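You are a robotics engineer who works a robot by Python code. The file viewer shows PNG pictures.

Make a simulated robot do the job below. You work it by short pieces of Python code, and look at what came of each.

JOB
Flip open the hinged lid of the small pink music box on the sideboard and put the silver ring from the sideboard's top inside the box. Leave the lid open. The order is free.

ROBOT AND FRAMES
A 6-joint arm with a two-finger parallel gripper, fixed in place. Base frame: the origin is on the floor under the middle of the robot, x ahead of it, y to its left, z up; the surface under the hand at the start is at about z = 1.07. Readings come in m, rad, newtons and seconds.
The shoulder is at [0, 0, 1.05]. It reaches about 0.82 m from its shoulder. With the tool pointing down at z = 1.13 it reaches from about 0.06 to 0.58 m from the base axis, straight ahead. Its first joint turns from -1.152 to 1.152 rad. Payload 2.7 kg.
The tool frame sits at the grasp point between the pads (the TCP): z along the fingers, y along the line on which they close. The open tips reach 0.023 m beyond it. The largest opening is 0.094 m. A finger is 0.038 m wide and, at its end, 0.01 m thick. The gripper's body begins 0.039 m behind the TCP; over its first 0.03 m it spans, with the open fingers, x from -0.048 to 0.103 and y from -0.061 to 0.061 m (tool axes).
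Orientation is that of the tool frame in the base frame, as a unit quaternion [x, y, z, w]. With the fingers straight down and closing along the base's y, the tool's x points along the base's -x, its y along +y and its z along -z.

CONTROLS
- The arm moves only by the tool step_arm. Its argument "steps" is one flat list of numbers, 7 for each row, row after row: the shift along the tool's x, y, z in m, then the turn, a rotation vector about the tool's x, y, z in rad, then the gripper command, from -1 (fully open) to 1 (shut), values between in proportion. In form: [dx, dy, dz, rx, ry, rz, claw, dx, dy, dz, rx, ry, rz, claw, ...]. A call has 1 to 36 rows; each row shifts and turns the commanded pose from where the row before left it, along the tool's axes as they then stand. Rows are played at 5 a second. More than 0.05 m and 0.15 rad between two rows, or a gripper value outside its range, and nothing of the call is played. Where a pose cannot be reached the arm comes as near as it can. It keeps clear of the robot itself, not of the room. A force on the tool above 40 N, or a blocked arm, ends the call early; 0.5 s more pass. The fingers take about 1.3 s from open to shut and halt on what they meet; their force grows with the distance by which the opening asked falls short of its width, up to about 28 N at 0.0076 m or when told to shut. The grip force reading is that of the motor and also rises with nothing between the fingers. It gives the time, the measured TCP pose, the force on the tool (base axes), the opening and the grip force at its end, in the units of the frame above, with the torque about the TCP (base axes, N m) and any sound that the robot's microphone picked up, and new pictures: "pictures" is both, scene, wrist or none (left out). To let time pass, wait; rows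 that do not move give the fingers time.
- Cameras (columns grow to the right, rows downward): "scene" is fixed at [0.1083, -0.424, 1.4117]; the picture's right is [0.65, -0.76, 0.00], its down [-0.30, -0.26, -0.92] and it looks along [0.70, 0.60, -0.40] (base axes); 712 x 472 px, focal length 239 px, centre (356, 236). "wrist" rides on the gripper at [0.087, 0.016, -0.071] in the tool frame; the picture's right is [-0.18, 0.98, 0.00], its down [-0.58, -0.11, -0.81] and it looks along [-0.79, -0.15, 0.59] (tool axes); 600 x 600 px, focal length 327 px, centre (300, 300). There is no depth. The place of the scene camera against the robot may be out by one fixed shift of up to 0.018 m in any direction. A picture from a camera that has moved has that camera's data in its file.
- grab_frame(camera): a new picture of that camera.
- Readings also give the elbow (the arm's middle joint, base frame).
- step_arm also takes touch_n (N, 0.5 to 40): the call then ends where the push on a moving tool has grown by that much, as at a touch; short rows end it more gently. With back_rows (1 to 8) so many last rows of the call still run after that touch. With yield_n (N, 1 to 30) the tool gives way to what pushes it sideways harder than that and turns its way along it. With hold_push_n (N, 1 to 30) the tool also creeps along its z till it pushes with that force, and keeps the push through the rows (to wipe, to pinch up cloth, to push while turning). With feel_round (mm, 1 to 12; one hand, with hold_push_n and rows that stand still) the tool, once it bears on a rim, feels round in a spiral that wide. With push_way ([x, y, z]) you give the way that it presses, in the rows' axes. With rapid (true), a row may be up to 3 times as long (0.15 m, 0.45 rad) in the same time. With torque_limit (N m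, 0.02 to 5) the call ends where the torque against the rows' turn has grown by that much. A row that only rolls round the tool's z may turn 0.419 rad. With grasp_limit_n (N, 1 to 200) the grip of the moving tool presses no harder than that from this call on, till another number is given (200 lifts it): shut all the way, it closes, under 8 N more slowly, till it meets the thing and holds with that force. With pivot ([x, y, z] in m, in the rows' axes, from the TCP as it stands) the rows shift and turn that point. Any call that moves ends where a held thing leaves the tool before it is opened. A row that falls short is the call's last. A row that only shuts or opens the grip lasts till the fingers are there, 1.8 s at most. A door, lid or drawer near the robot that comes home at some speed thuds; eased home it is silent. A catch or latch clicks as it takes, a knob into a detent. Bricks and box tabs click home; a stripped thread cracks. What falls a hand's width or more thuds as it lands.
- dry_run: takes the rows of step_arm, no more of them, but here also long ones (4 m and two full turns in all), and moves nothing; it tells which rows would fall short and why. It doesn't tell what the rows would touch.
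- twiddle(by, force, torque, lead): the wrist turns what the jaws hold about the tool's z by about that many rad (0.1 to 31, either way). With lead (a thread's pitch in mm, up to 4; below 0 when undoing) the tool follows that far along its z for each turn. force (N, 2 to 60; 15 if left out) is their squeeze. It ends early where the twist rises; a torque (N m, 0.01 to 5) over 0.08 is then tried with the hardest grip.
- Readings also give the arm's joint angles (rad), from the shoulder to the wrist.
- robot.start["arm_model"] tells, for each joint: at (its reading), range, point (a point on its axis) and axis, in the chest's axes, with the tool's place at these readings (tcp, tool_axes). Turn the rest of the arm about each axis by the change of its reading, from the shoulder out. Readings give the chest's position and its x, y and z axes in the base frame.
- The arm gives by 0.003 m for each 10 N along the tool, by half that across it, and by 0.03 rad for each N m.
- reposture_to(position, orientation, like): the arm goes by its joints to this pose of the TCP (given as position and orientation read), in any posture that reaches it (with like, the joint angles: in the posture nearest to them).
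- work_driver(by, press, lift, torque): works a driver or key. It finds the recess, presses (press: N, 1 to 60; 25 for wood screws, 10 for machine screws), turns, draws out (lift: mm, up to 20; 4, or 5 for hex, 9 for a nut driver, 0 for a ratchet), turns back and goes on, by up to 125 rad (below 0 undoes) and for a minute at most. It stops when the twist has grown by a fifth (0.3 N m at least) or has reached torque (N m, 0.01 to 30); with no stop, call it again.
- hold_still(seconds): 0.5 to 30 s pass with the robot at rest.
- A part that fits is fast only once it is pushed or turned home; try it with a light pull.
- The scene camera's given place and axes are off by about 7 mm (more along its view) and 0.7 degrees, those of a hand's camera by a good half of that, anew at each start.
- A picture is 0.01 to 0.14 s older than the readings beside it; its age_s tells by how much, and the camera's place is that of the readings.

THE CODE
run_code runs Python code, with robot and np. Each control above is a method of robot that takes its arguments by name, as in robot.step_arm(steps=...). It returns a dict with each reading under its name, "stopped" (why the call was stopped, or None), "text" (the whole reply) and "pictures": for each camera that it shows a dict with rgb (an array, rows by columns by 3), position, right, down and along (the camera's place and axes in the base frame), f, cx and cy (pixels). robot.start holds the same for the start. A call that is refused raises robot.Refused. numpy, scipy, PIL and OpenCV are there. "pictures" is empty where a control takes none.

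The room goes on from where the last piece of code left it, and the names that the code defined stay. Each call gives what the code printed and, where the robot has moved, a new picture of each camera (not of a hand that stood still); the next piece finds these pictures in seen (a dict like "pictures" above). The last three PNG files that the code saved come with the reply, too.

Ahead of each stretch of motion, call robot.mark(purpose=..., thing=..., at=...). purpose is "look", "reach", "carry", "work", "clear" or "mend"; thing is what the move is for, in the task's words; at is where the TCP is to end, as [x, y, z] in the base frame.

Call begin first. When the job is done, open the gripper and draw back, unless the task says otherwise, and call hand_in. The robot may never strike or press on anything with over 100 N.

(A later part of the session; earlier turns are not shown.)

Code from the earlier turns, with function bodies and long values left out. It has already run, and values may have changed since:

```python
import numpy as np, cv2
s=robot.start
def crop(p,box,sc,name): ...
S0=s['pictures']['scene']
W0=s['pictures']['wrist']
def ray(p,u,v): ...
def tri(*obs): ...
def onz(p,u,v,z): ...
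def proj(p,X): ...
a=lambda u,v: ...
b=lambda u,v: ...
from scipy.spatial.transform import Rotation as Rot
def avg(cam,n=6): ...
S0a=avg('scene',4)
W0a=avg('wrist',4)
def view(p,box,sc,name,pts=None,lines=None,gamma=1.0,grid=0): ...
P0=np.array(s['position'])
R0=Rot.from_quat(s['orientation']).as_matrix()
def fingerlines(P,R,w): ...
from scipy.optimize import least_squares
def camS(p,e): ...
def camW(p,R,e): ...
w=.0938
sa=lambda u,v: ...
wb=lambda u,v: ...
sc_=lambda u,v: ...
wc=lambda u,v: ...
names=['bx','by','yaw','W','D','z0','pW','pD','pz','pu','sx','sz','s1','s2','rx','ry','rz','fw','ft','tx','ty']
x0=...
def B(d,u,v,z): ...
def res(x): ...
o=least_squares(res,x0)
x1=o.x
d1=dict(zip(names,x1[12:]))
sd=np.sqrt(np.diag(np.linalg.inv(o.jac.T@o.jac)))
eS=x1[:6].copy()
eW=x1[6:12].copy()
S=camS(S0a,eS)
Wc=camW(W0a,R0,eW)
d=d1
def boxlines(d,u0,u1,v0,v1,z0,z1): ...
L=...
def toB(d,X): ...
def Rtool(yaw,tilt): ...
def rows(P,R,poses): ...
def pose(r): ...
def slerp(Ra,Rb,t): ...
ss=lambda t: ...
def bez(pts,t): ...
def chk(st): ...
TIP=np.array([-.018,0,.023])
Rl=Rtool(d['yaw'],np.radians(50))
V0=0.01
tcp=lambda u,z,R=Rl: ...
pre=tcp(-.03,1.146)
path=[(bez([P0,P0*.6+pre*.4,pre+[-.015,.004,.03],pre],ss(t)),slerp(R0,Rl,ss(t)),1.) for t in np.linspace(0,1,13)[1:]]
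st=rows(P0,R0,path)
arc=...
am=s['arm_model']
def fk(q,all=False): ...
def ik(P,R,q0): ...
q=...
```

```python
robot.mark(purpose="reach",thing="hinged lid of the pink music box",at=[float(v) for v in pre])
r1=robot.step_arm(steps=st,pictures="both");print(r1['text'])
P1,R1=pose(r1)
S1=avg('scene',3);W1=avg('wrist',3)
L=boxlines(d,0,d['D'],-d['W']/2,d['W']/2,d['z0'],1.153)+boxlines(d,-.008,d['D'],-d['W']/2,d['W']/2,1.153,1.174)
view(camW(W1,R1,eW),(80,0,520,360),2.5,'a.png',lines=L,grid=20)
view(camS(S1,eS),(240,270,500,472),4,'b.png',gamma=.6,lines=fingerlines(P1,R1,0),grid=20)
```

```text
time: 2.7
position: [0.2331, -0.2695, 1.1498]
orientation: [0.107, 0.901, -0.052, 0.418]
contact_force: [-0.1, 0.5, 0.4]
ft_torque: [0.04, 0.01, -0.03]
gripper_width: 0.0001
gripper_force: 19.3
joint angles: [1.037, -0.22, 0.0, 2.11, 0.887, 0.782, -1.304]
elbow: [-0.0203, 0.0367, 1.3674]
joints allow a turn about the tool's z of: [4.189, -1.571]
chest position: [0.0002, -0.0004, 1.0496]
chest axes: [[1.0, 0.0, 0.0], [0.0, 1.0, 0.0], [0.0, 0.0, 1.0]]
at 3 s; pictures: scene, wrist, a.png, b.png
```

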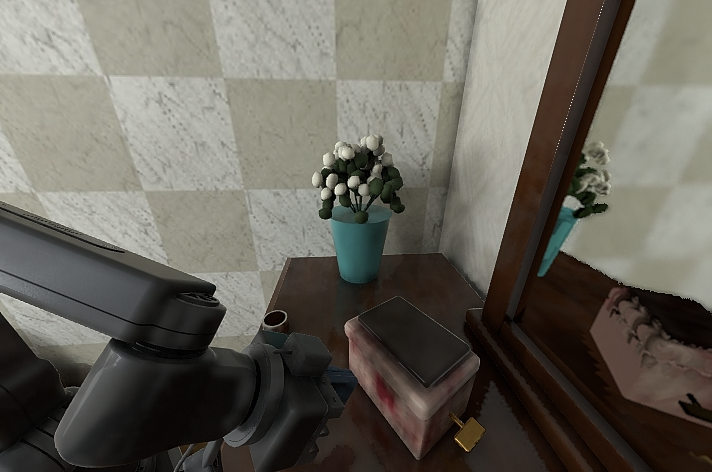

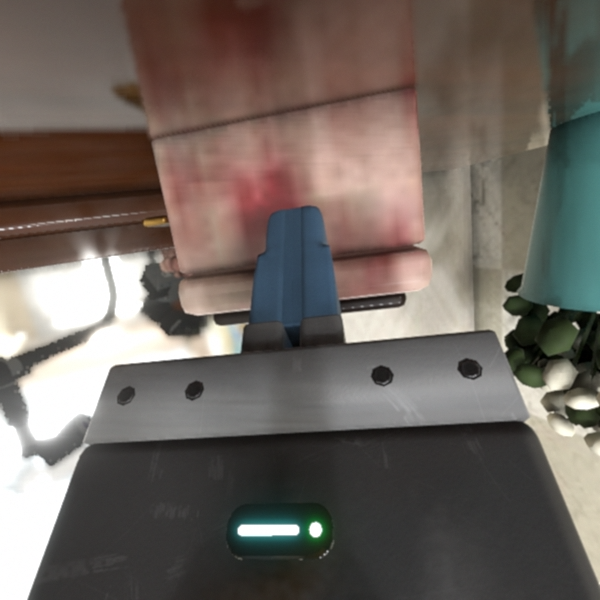

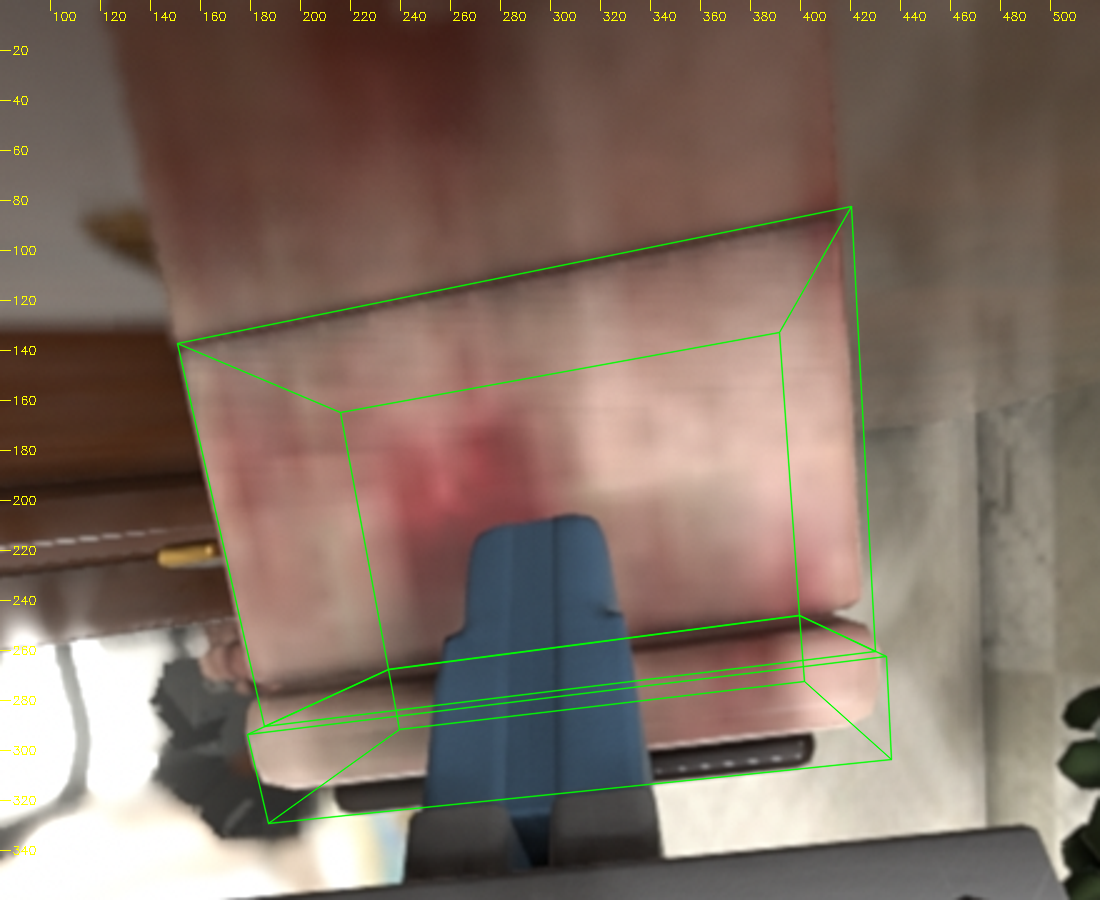

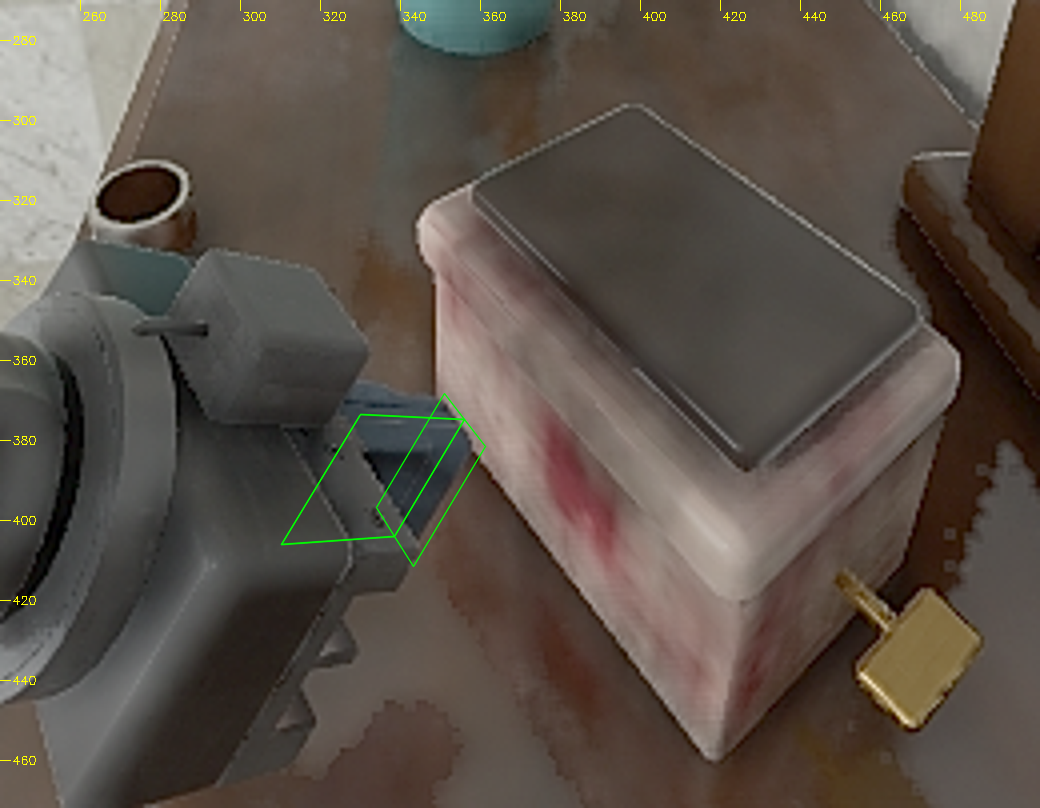

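```python
Rc=lambda p:np.c_[p['right'],p['down'],p['along']]
RcT=R0.T@Rc(W0);pcT=R0.T@(W0['position']-P0)
def poseW(p):
    R=Rot.from_matrix(Rc(p)@RcT.T).as_matrix();return p['position']-R@pcT,R
for p in(r1['pictures']['wrist'],W1,seen['wrist']):
    P,R=poseW(p);print(P,Rot.from_matrix(Rl.T@R).as_rotvec(),p['age_s'])
print(robot.grab_frame(camera='wrist')['text'])
view(W1,(380,220,450,320),10,'a.png',grid=10)
view(W1,(160,240,250,335),10,'b.png',grid=10)
view(W1,(130,60,440,170),4,'c.png',grid=10)
```

```text
[ 0.2327 -0.2697  1.1481] [ 0.0059  0.0025 -0.0027] 0.114
[ 0.2327 -0.2697  1.1481] [ 0.0059  0.0025 -0.0027] 0.114
[ 0.2327 -0.2697  1.1481] [ 0.0059  0.0025 -0.0027] 0.114
taken
at 3 s; pictures: a.png, b.png, c.png
```

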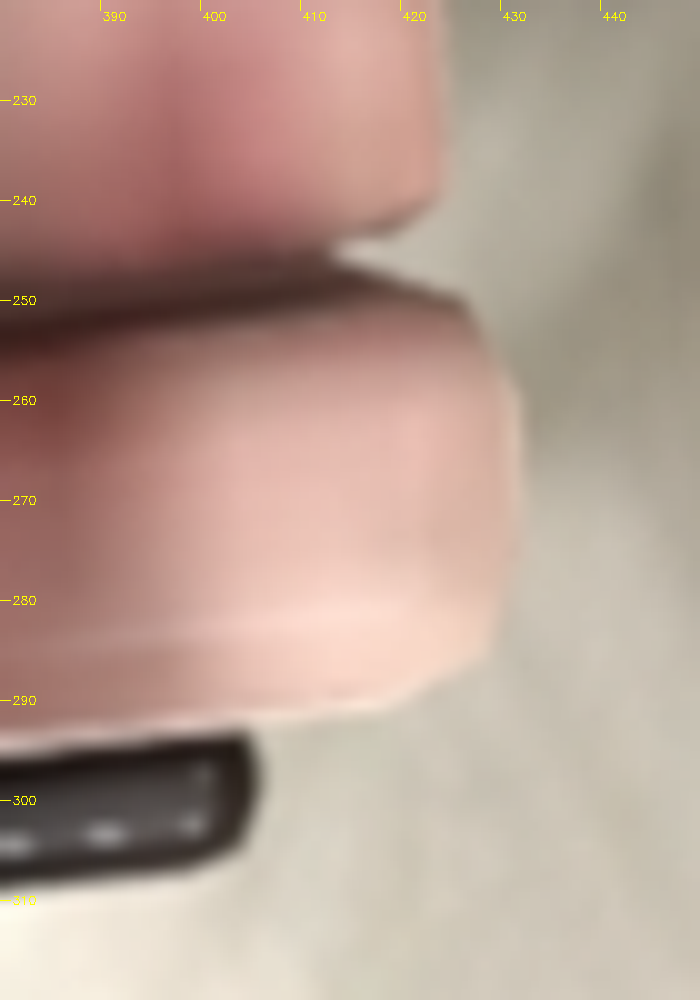

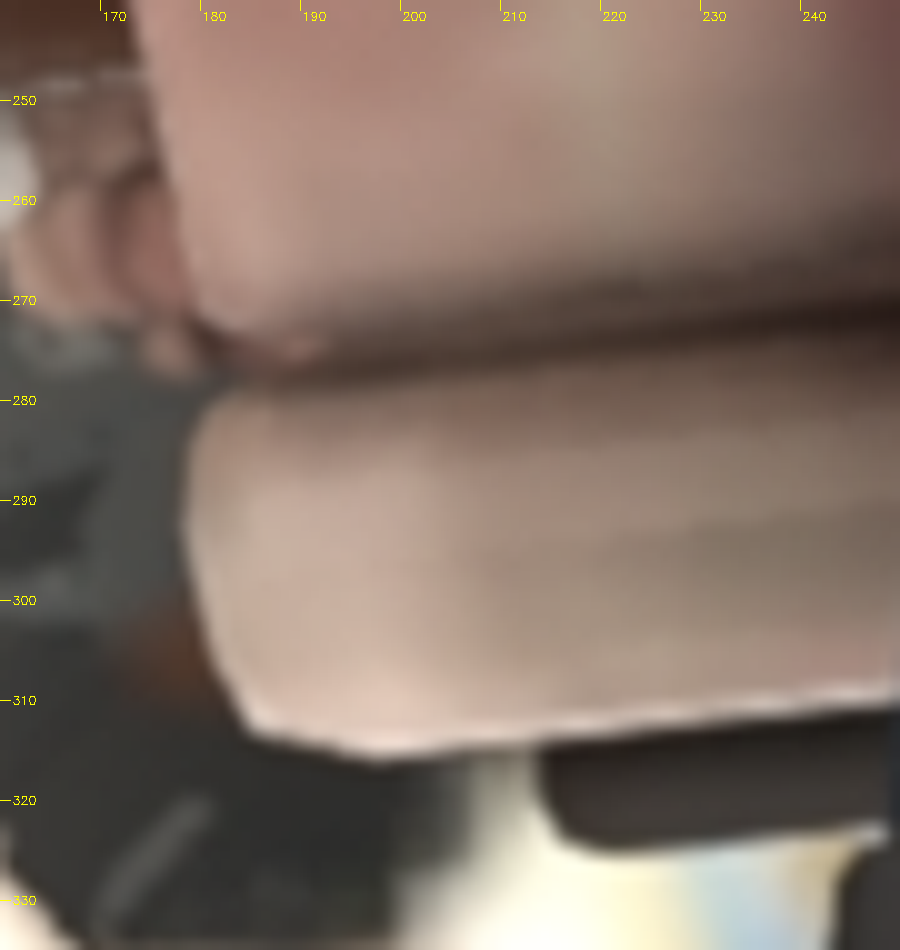

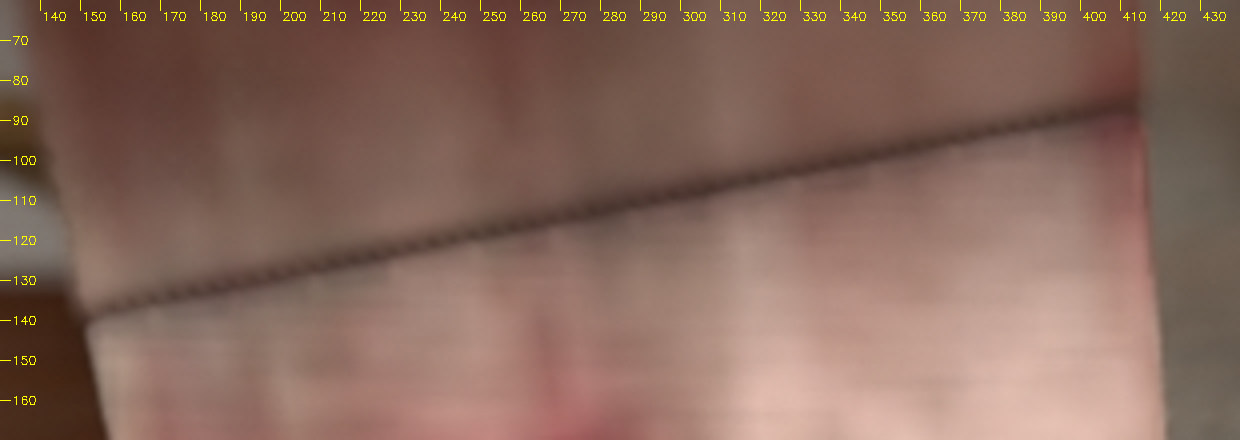

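```python
P1c,R1c=poseW(W1)
def res2(x):
    r=list(res(x[:33]));d=dict(zip(names,x[12:33]));zs=x[33]
    Wc1=camW(W1,R1c,x[6:12]);Wc1['position']=Wc1['position']+x[34:37]
    for X,uv,sg in[(B(d,0,d['W']/2,d['z0']),(415.5,86),1),(B(d,0,-d['W']/2,d['z0']),(150,138.5),1),(B(d,0,d['W']/2,zs),(425,242.5),1),(B(d,0,-d['W']/2,zs),(179.5,273),1),
        (B(d,d['pu'],d['pW']/2,d['pz']),(407.5,306.5),1.5),(B(d,d['pu'],-d['pW']/2,d['pz']),(214,326.5),1.5)]:
        r+=list((proj(Wc1,X)-uv)/sg)
    r+=list((proj(Wc1,P1c+R1c@[d['fw'],0,d['ft']])-[293,207.5])/2)
    return np.r_[r,x[34:37]/.0008]
o=least_squares(res2,np.r_[x1,1.145,0,0,0]);x2=o.x;d=dict(zip(names,x2[12:33]));zs=x2[33]
sd=np.sqrt(np.diag(np.linalg.inv(o.jac.T@o.jac)))
print(x2[:12],x2[33:],sd[33]);print({k:(float(round(v,4)),float(round(e,4))) for (k,v),e in zip(d.items(),sd[12:])});print(o.fun.round(1))
eS=x2[:6].copy();eW=x2[6:12].copy()
S=camS(S0a,eS);Wc=camW(W0a,R0,eW);Wc1=camW(W1,R1c,eW);Wc1['position']=Wc1['position']+x2[34:37]
def onu(p,uv,u):
    o_,dd=ray(p,*uv);f=np.array([np.cos(d['yaw']),np.sin(d['yaw']),0]);t=(u-toB(d,o_)[0])/(dd@f);return toB(d,o_+t*dd)
def onv(p,uv,v):
    o_,dd=ray(p,*uv);f=np.array([-np.sin(d['yaw']),np.cos(d['yaw']),0]);t=(v-toB(d,o_)[1])/(dd@f);return toB(d,o_+t*dd)
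for u in(-.004,-.008,-.012):
    print(u,[onu(Wc1,uv,u) for uv in[(400,252),(220,276),(400,292.5),(220,314),(432.5,268),(178,292)]])
for uv in[(344,327),(346,334),(349,338)]: print('left',onv(S,uv,d['W']/2-.003))
for uv in[(423,420.5),(427,420),(450,399),(476,375),(480,362)]: print('right',onv(S,uv,-d['W']/2))
print([onu(Wc,(260,194),u) for u in(-.004,-.008,-.012)])
L=boxlines(d,0,d['D'],-d['W']/2,d['W']/2,d['z0'],zs)+boxlines(d,-.008,d['D'],-d['W']/2,d['W']/2,zs+.002,zs+.024)
view(S,(330,280,500,472),6,'a.png',gamma=.6,lines=L)
view(Wc,(170,140,340,290),6,'b.png',lines=L)
view(Wc1,(130,70,460,340),3.5,'c.png',lines=L)
```

```text
[ 0.0106  0.0249 -0.0072 -0.0017 -0.0024 -0.0011  0.0053 -0.0001 -0.0032
 -0.0014  0.0021  0.0075] [ 1.1433 -0.0001  0.0008  0.0001] 0.0008889823088476302
{'bx': (0.2881, 0.0012), 'by': (-0.2933, 0.0007), 'yaw': (-0.2361, 0.0046), 'W': (0.1354, 0.001), 'D': (0.0917, 0.0015), 'z0': (1.0712, 0.0009), 'pW': (0.1158, 0.0007), 'pD': (0.0783, 0.001), 'pz': (1.1791, 0.0009), 'pu': (0.0079, 0.0009), 'sx': (0.0257, 0.0007), 'sz': (-0.0468, 0.001), 's1': (0.0211, 0.0002), 's2': (0.0385, 0.0004), 'rx': (0.277, 0.0023), 'ry': (-0.0727, 0.0021), 'rz': (1.0984, 0.0035), 'fw': (0.0181, 0.0004), 'ft': (0.023, 0.0009), 'tx': (0.4517, 0.0059), 'ty': (0.1401, 0.0058)}
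[-0.3  0.1  0.2  0.  -0.2  0.2 -0.1 -0.2  0.3 -0.1  0.   0.2 -0.5 -0.3
 -0.5  0.4  0.4 -0.6  0.2  0.6  0.1  0.2 -0.1  0.1 -0.   0.1 -0.2 -0.6
 -0.4  0.2  0.1 -0.2 -0.1 -0.7 -0.6  0.5 -0.1  0.9  1.   0.2 -0.8 -0.7
  0.6  0.4  0.1  0.3  0.5 -0.3 -1.8 -0.7 -0.6 -0.8 -0.3 -0.2  1.3  0.7
  0.  -0.6 -0.4  0.5  0.1  0.4  0.7  0.4  0.4 -0.2  1.1  2.5 -0.7 -0.2
 -0.2 -0.1  1.8 -0.  -1.1 -0.2  0.3  1.3  0.2 -0.9  0.   0.7 -0.7 -0.3
  0.7 -0.  -0.7  0.7  0.7 -0.3  0.3 -0.1  0.  -0.5  0.2 -0.2  1.   0.1]
-0.004 [array([-0.004 ,  0.0544,  1.1464]), array([-0.004 , -0.0427,  1.147 ]), array([-0.004 ,  0.0529,  1.1675]), array([-0.004 , -0.0472,  1.1686]), array([-0.004 ,  0.0697,  1.1566]), array([-0.004 , -0.0694,  1.1531])]
-0.008 [array([-0.008 ,  0.0538,  1.1459]), array([-0.008 , -0.041 ,  1.1465]), array([-0.008 ,  0.0523,  1.1665]), array([-0.008 , -0.0454,  1.1676]), array([-0.008 ,  0.0687,  1.1559]), array([-0.008 , -0.0671,  1.1525])]
-0.012 [array([-0.012 ,  0.0531,  1.1455]), array([-0.012 , -0.0394,  1.146 ]), array([-0.012 ,  0.0517,  1.1655]), array([-0.012 , -0.0437,  1.1666]), array([-0.012 ,  0.0678,  1.1551]), array([-0.012 , -0.0649,  1.1518])]
left [-0.0093  0.0647  1.1661]
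left [-0.0063  0.0647  1.1519]
left [-0.0015  0.0647  1.1416]
right [-0.0063 -0.0677  1.1531]
right [ 0.0008 -0.0677  1.1463]
right [ 0.0395 -0.0677  1.1424]
right [ 0.0929 -0.0677  1.1376]
right [ 0.0934 -0.0677  1.1593]
[array([-0.004 , -0.0002,  1.1463]), array([-0.008 ,  0.0004,  1.1519]), array([-0.012 ,  0.001 ,  1.1574])]
at 3 s; pictures: a.png, b.png, c.png
```

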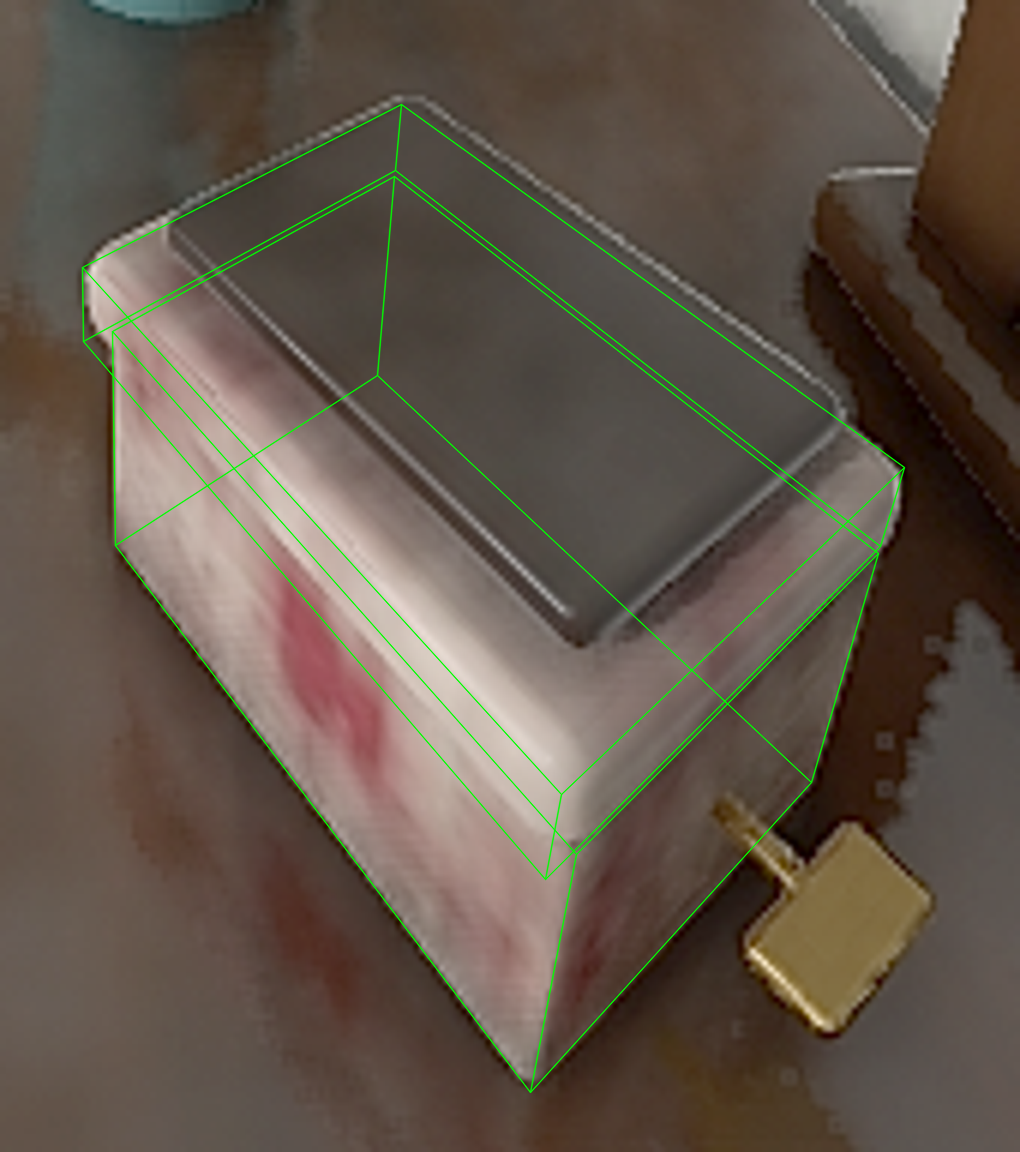

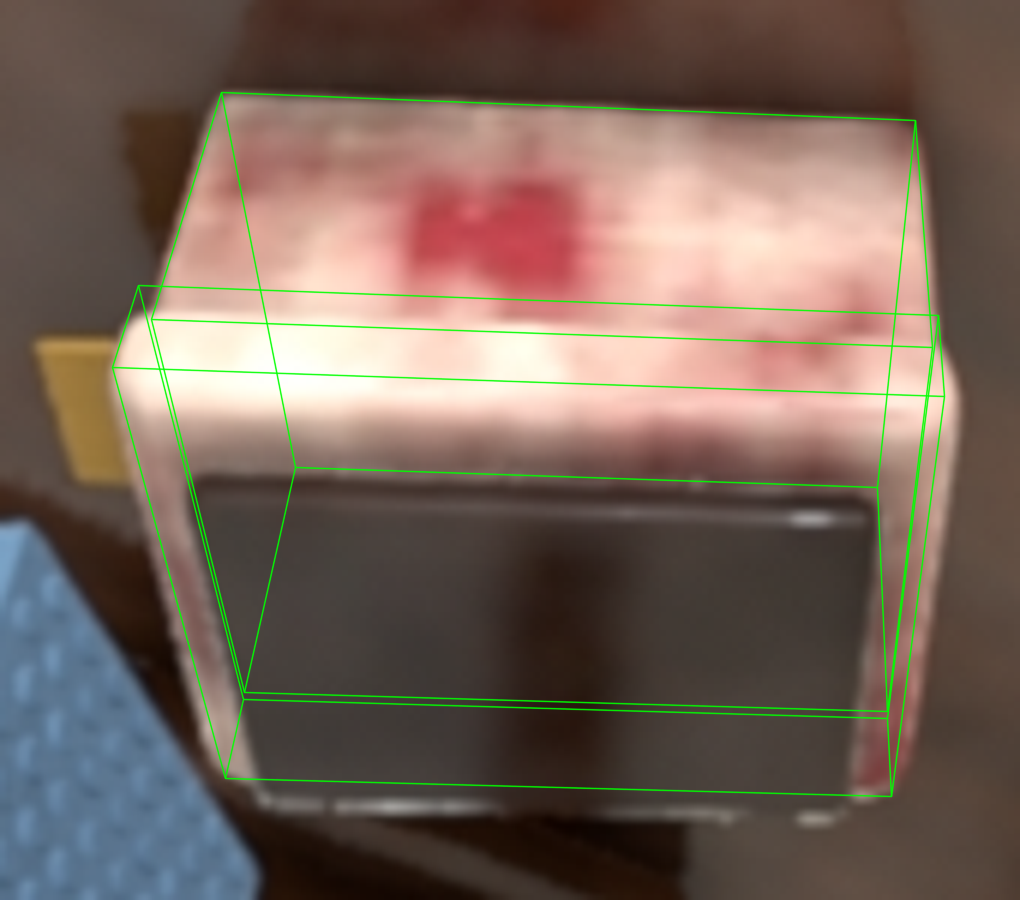

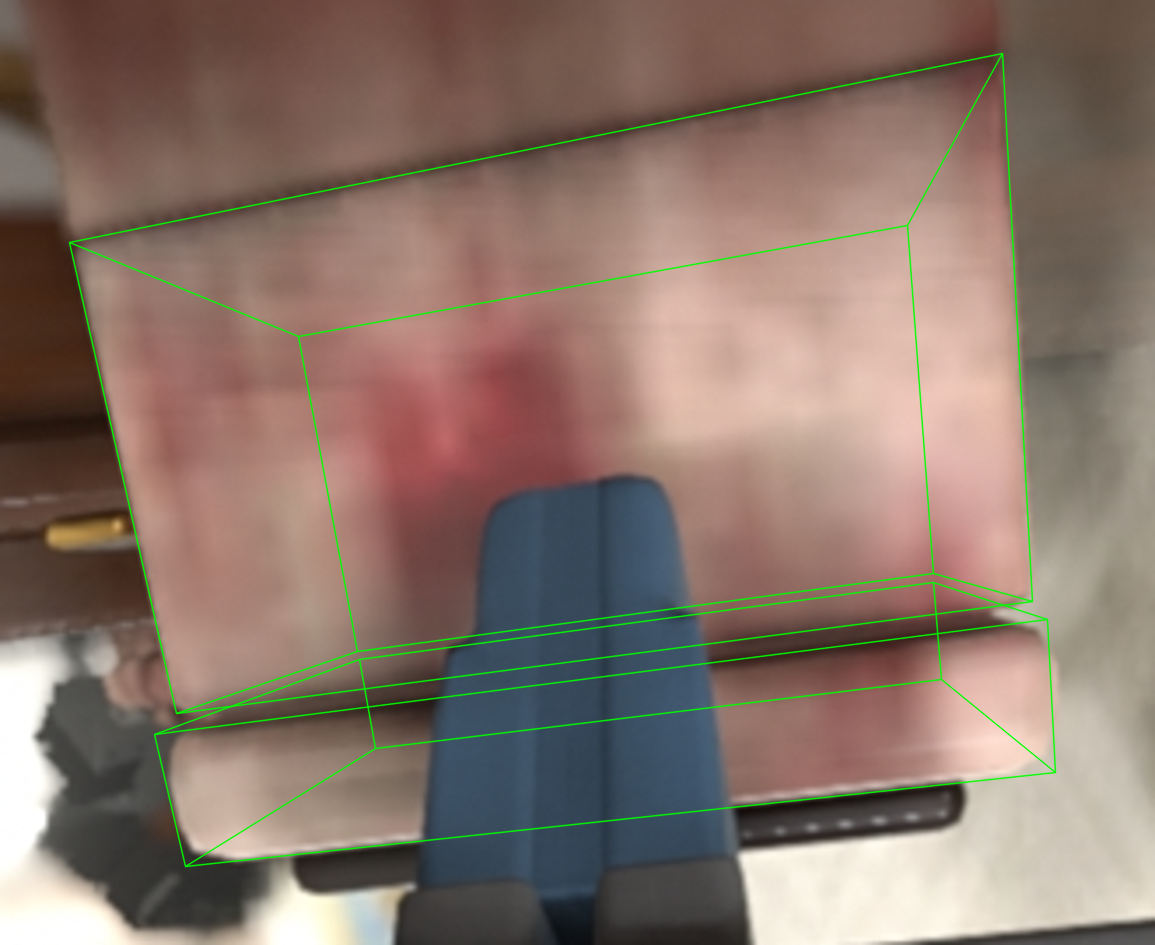

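```python
H=np.array([.093,1.145])
def tipuz(phi):
    a=np.radians(phi)
    if phi<=40:
        c=H+.100*np.array([-np.cos(a),np.sin(a)]);return c+[.0058,-.0049]
    rr=.0924-(.0924-.085)*ss((phi-40)/45)
    return H+rr*np.array([-np.cos(a),np.sin(a)])
print(toB(d,pre+Rl@TIP),toB(d,P1c+R1c@TIP))
uz=[(-.024,1.1425),(-.017,1.1395),(-.010,1.138),(-.004,1.1375),(-.0012,1.1385)]+[tuple(tipuz(p)) for p in(3,7,12,17,22)]
path=[(tcp(u,z),Rl,1.) for u,z in uz]
st=rows(pre,Rl,path);chk(st)
robot.mark(purpose="work",thing="hinged lid of the pink music box",at=[float(v) for v in path[-1][0]])
r2=robot.step_arm(steps=st,touch_n=6,pictures="both");print(r2['text'])
Pc,Rcm=path[-1][:2]
P2,R2=poseW(r2['pictures']['wrist']);print(Pc,P2,toB(d,P2+R2@TIP),Rot.from_matrix(Rl.T@R2).as_rotvec())
def lidlines(phi,d=d):
    a=np.radians(phi);out=[]
    def T(u,v,z):
        du,dz=u-H[0],z-H[1];return B(d,H[0]+du*np.cos(a)+dz*np.sin(a),v,H[1]-du*np.sin(a)+dz*np.cos(a))
    c=[(-.007,-.0677),(.092,-.0677),(.092,.0677),(-.007,.0677),(-.007,-.0677)]
    return [[T(u,v,z) for u,v in c] for z in(1.1465,1.169)]+[[T(u,v,1.1465),T(u,v,1.169)] for u,v in c[:4]]
body=boxlines(d,0,d['D'],-d['W']/2,d['W']/2,d['z0'],zs)
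view(camS(r2['pictures']['scene'],eS),(300,240,520,472),4.5,'a.png',gamma=.6,lines=body+lidlines(21))
view(camW(r2['pictures']['wrist'],R2,eW),(80,0,520,360),2.5,'b.png',lines=body+lidlines(21))
```

```text
[-0.0296  0.0109  1.146 ] [-0.0302  0.01    1.1471]
rows 10 max shift 0.0087 max turn 0.0
time: 6.0
position: [0.2664, -0.2786, 1.1803]
orientation: [0.106, 0.901, -0.05, 0.418]
contact_force: [0.4, 0.3, 0.0]
ft_torque: [-0.06, 0.02, -0.01]
gripper_width: 0.0001
gripper_force: 18.9
joint angles: [0.934, -0.176, 0.0, 1.977, 0.778, 0.77, -1.115]
elbow: [-0.0172, 0.0222, 1.3697]
joints allow a turn about the tool's z of: [4.014, -1.745]
chest position: [0.0002, -0.0004, 1.0496]
chest axes: [[1.0, 0.0, 0.0], [0.0, 1.0, 0.0], [0.0, 0.0, 1.0]]
[ 0.268  -0.2782  1.1786] [ 0.2665 -0.2788  1.1789] [0.0048 0.009  1.1778] [ 0.0031  0.0043 -0.0012]
at 6 s; pictures: scene, wrist, a.png, b.png
```

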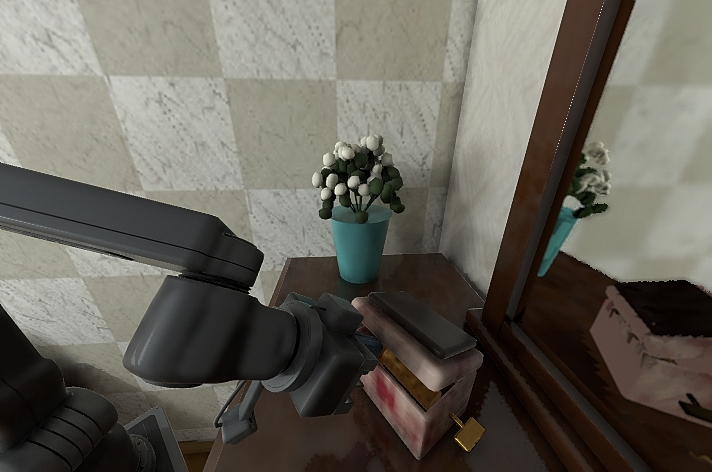

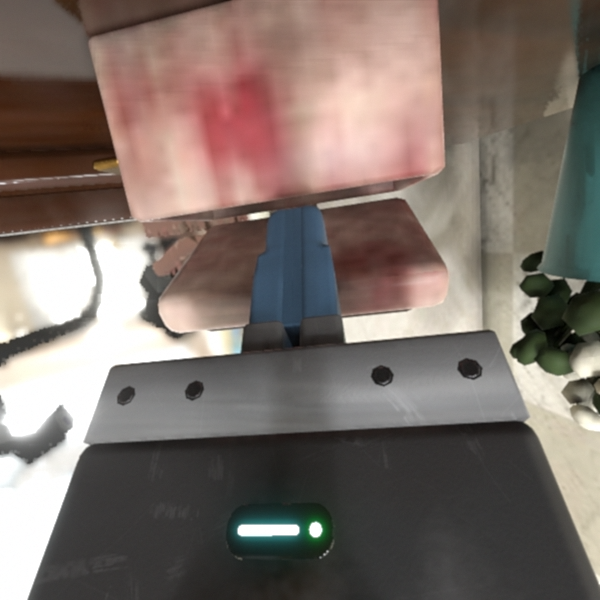

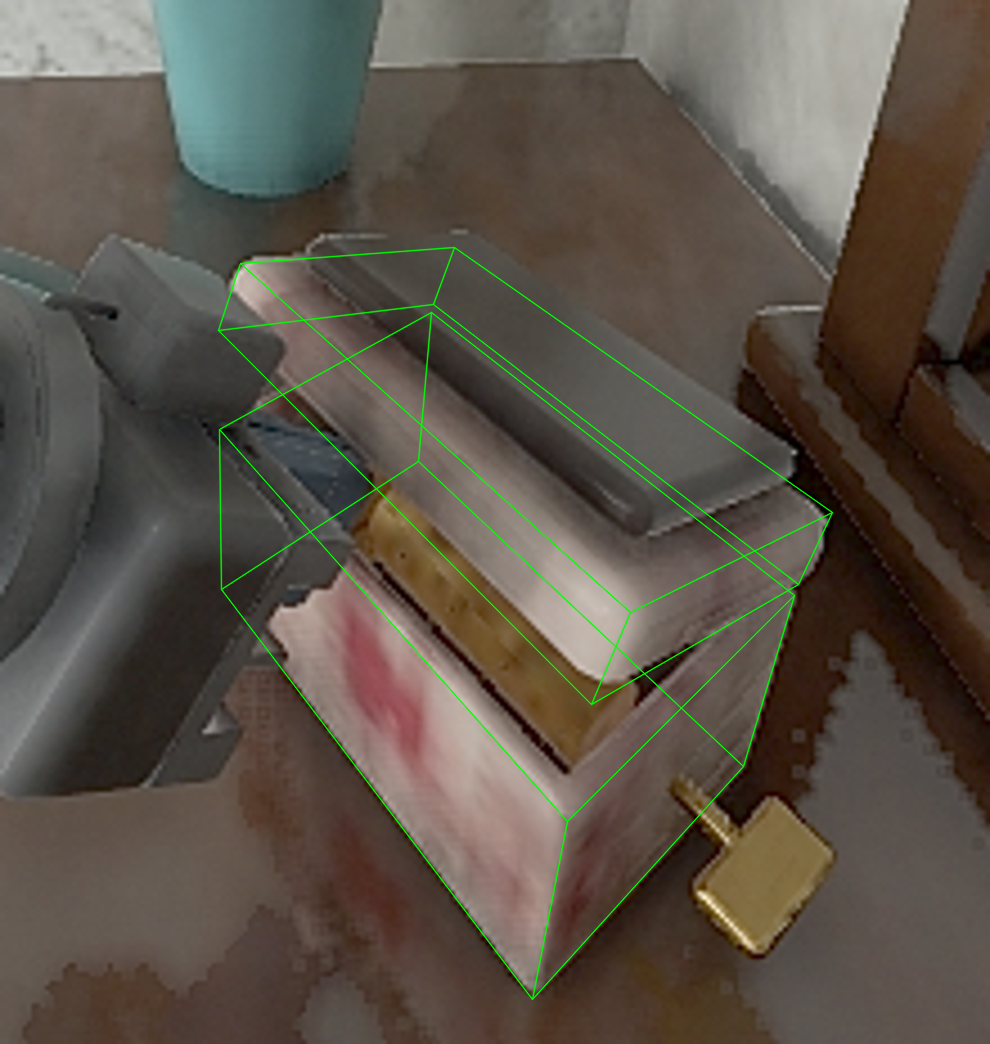

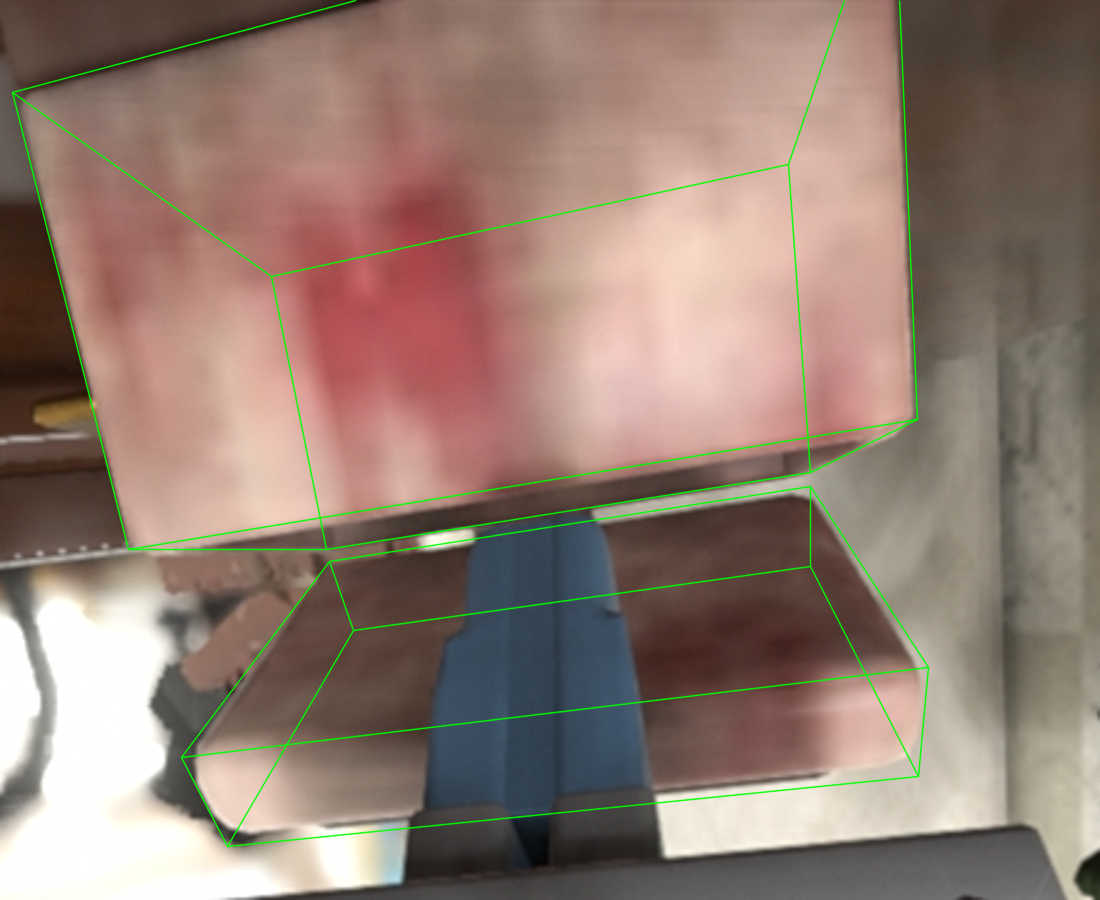

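```python
path=[(tcp(*tipuz(p)),Rl,1.) for p in(26,32,39,46,53,60,67,74,80,84)]
st=rows(P2,R2,path);chk(st)
robot.mark(purpose="work",thing="hinged lid of the pink music box",at=[float(v) for v in path[-1][0]])
r3=robot.step_arm(steps=st,pictures="both");print(r3['text'])
P3,R3=poseW(r3['pictures']['wrist']);print(path[-1][0],P3,toB(d,P3+R3@TIP),Rot.from_matrix(Rl.T@R3).as_rotvec())
view(camS(r3['pictures']['scene'],eS),(300,220,520,472),4.2,'a.png',gamma=.6,lines=body+lidlines(84))
view(camW(r3['pictures']['wrist'],R3,eW),(40,0,560,380),2.2,'b.png',lines=body+lidlines(84))
```

```text
rows 10 max shift 0.0122 max turn 0.005
time: 8.4
position: [0.3443, -0.2943, 1.2319]
orientation: [0.107, 0.9, -0.048, 0.42]
contact_force: [0.6, 0.4, -0.6]
ft_torque: [0.01, 0.01, 0.02]
gripper_width: 0.0001
gripper_force: 19.5
joint angles: [0.768, -0.023, 0.0, 1.684, 0.593, 0.773, -0.808]
elbow: [0.0183, -0.0142, 1.3711]
joints allow a turn about the tool's z of: [3.84, -2.094]
chest position: [0.0002, -0.0004, 1.0496]
chest axes: [[1.0, 0.0, 0.0], [0.0, 1.0, 0.0], [0.0, 0.0, 1.0]]
[ 0.3439 -0.2965  1.2305] [ 0.3443 -0.2956  1.231 ] [0.0844 0.011  1.23  ] [-0.0039 -0.0003  0.0013]
at 8 s; pictures: scene, wrist, a.png, b.png
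```

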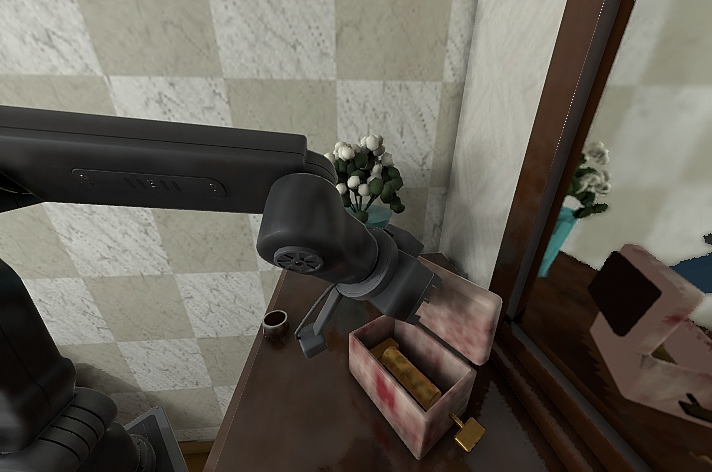

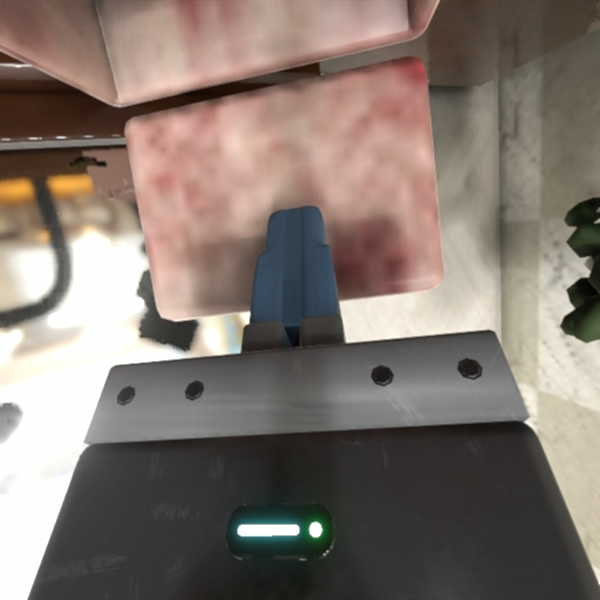

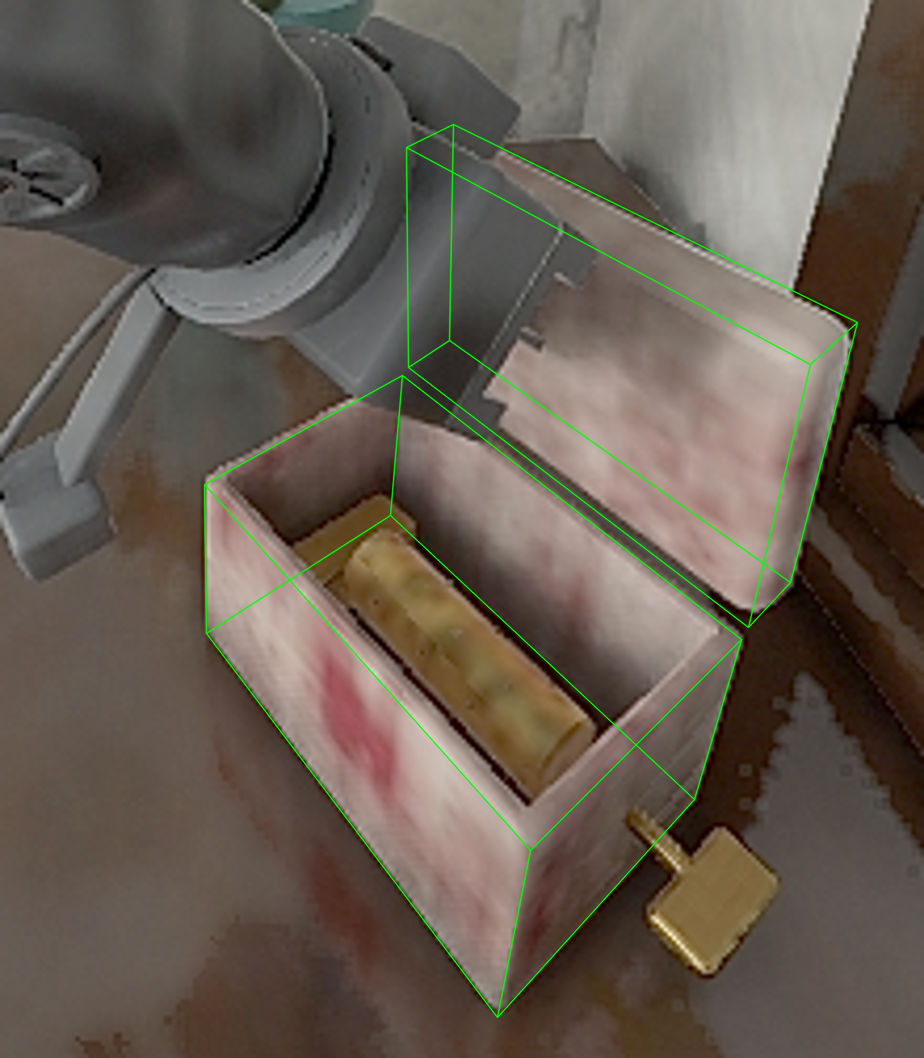

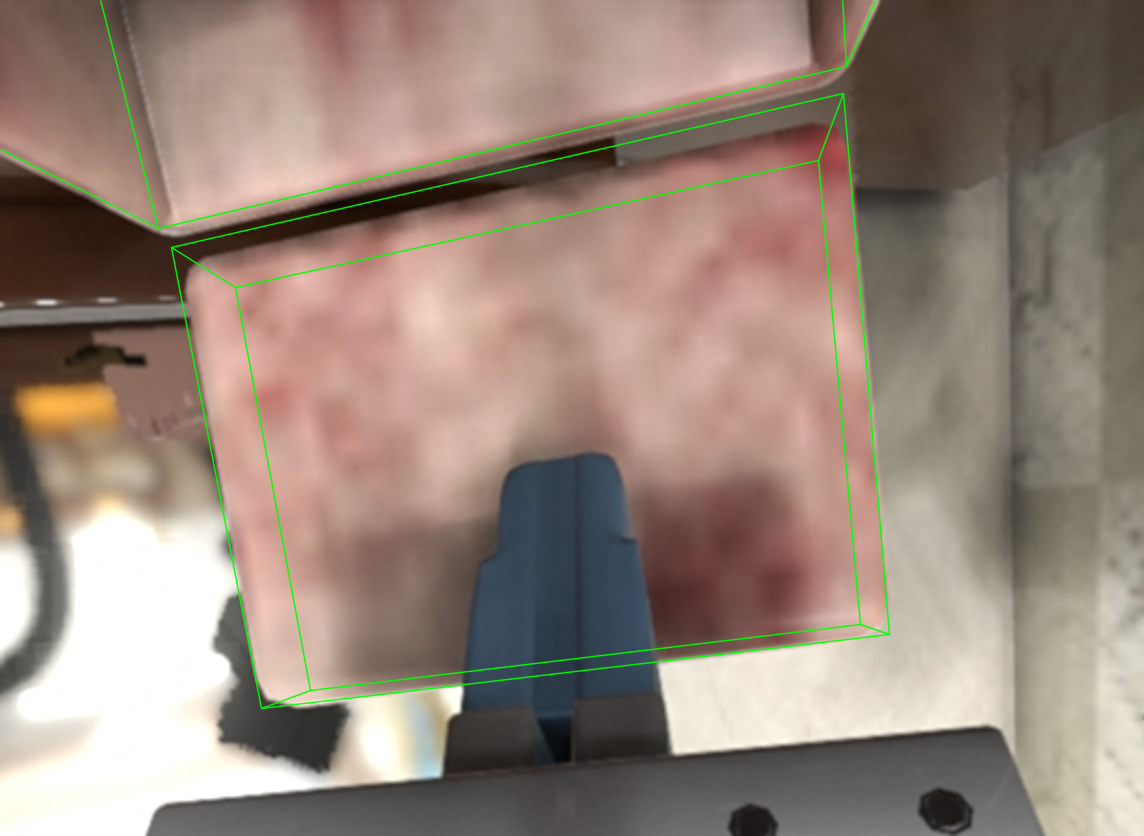

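```python
path=[(tcp(*tipuz(p)),Rl,1.) for p in(87,90,93,96,99,101)]
st=rows(P3,R3,path);chk(st)
robot.mark(purpose="work",thing="hinged lid of the pink music box",at=[float(v) for v in path[-1][0]])
r4=robot.step_arm(steps=st,touch_n=2,pictures="both");print(r4['text'])
P4,R4=poseW(r4['pictures']['wrist']);print(path[-1][0],P4,toB(d,P4+R4@TIP),Rot.from_matrix(Rl.T@R4).as_rotvec())
S4=avg('scene',3)
view(camS(S4,eS),(320,230,540,472),4.4,'a.png',gamma=.6,lines=body+lidlines(101))
view(camW(r4['pictures']['wrist'],R4,eW),(40,0,560,380),2.2,'b.png',lines=body+lidlines(101))
view(S4,(340,305,490,460),7,'c.png',gamma=.55,grid=10)
```

```text
rows 6 max shift 0.0045 max turn 0.004
time: 9.9
position: [0.3694, -0.3037, 1.2312]
orientation: [0.106, 0.898, -0.051, 0.423]
contact_force: [-0.5, -0.2, 0.2]
ft_torque: [0.0, 0.04, 0.0]
gripper_width: 0.0001
gripper_force: 19.7
joint angles: [0.735, 0.04, 0.0, 1.627, 0.574, 0.745, -0.778]
elbow: [0.0324, -0.0275, 1.3715]
joints allow a turn about the tool's z of: [3.665, -2.094]
chest position: [0.0002, -0.0004, 1.0496]
chest axes: [[1.0, 0.0, 0.0], [0.0, 1.0, 0.0], [0.0, 0.0, 1.0]]
[ 0.3683 -0.3023  1.2294] [ 0.369  -0.3038  1.23  ] [0.1103 0.0087 1.2292] [ 0.0002 -0.0077 -0.0001]
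at 10 s; pictures: scene, wrist, a.png, b.png, c.png
```

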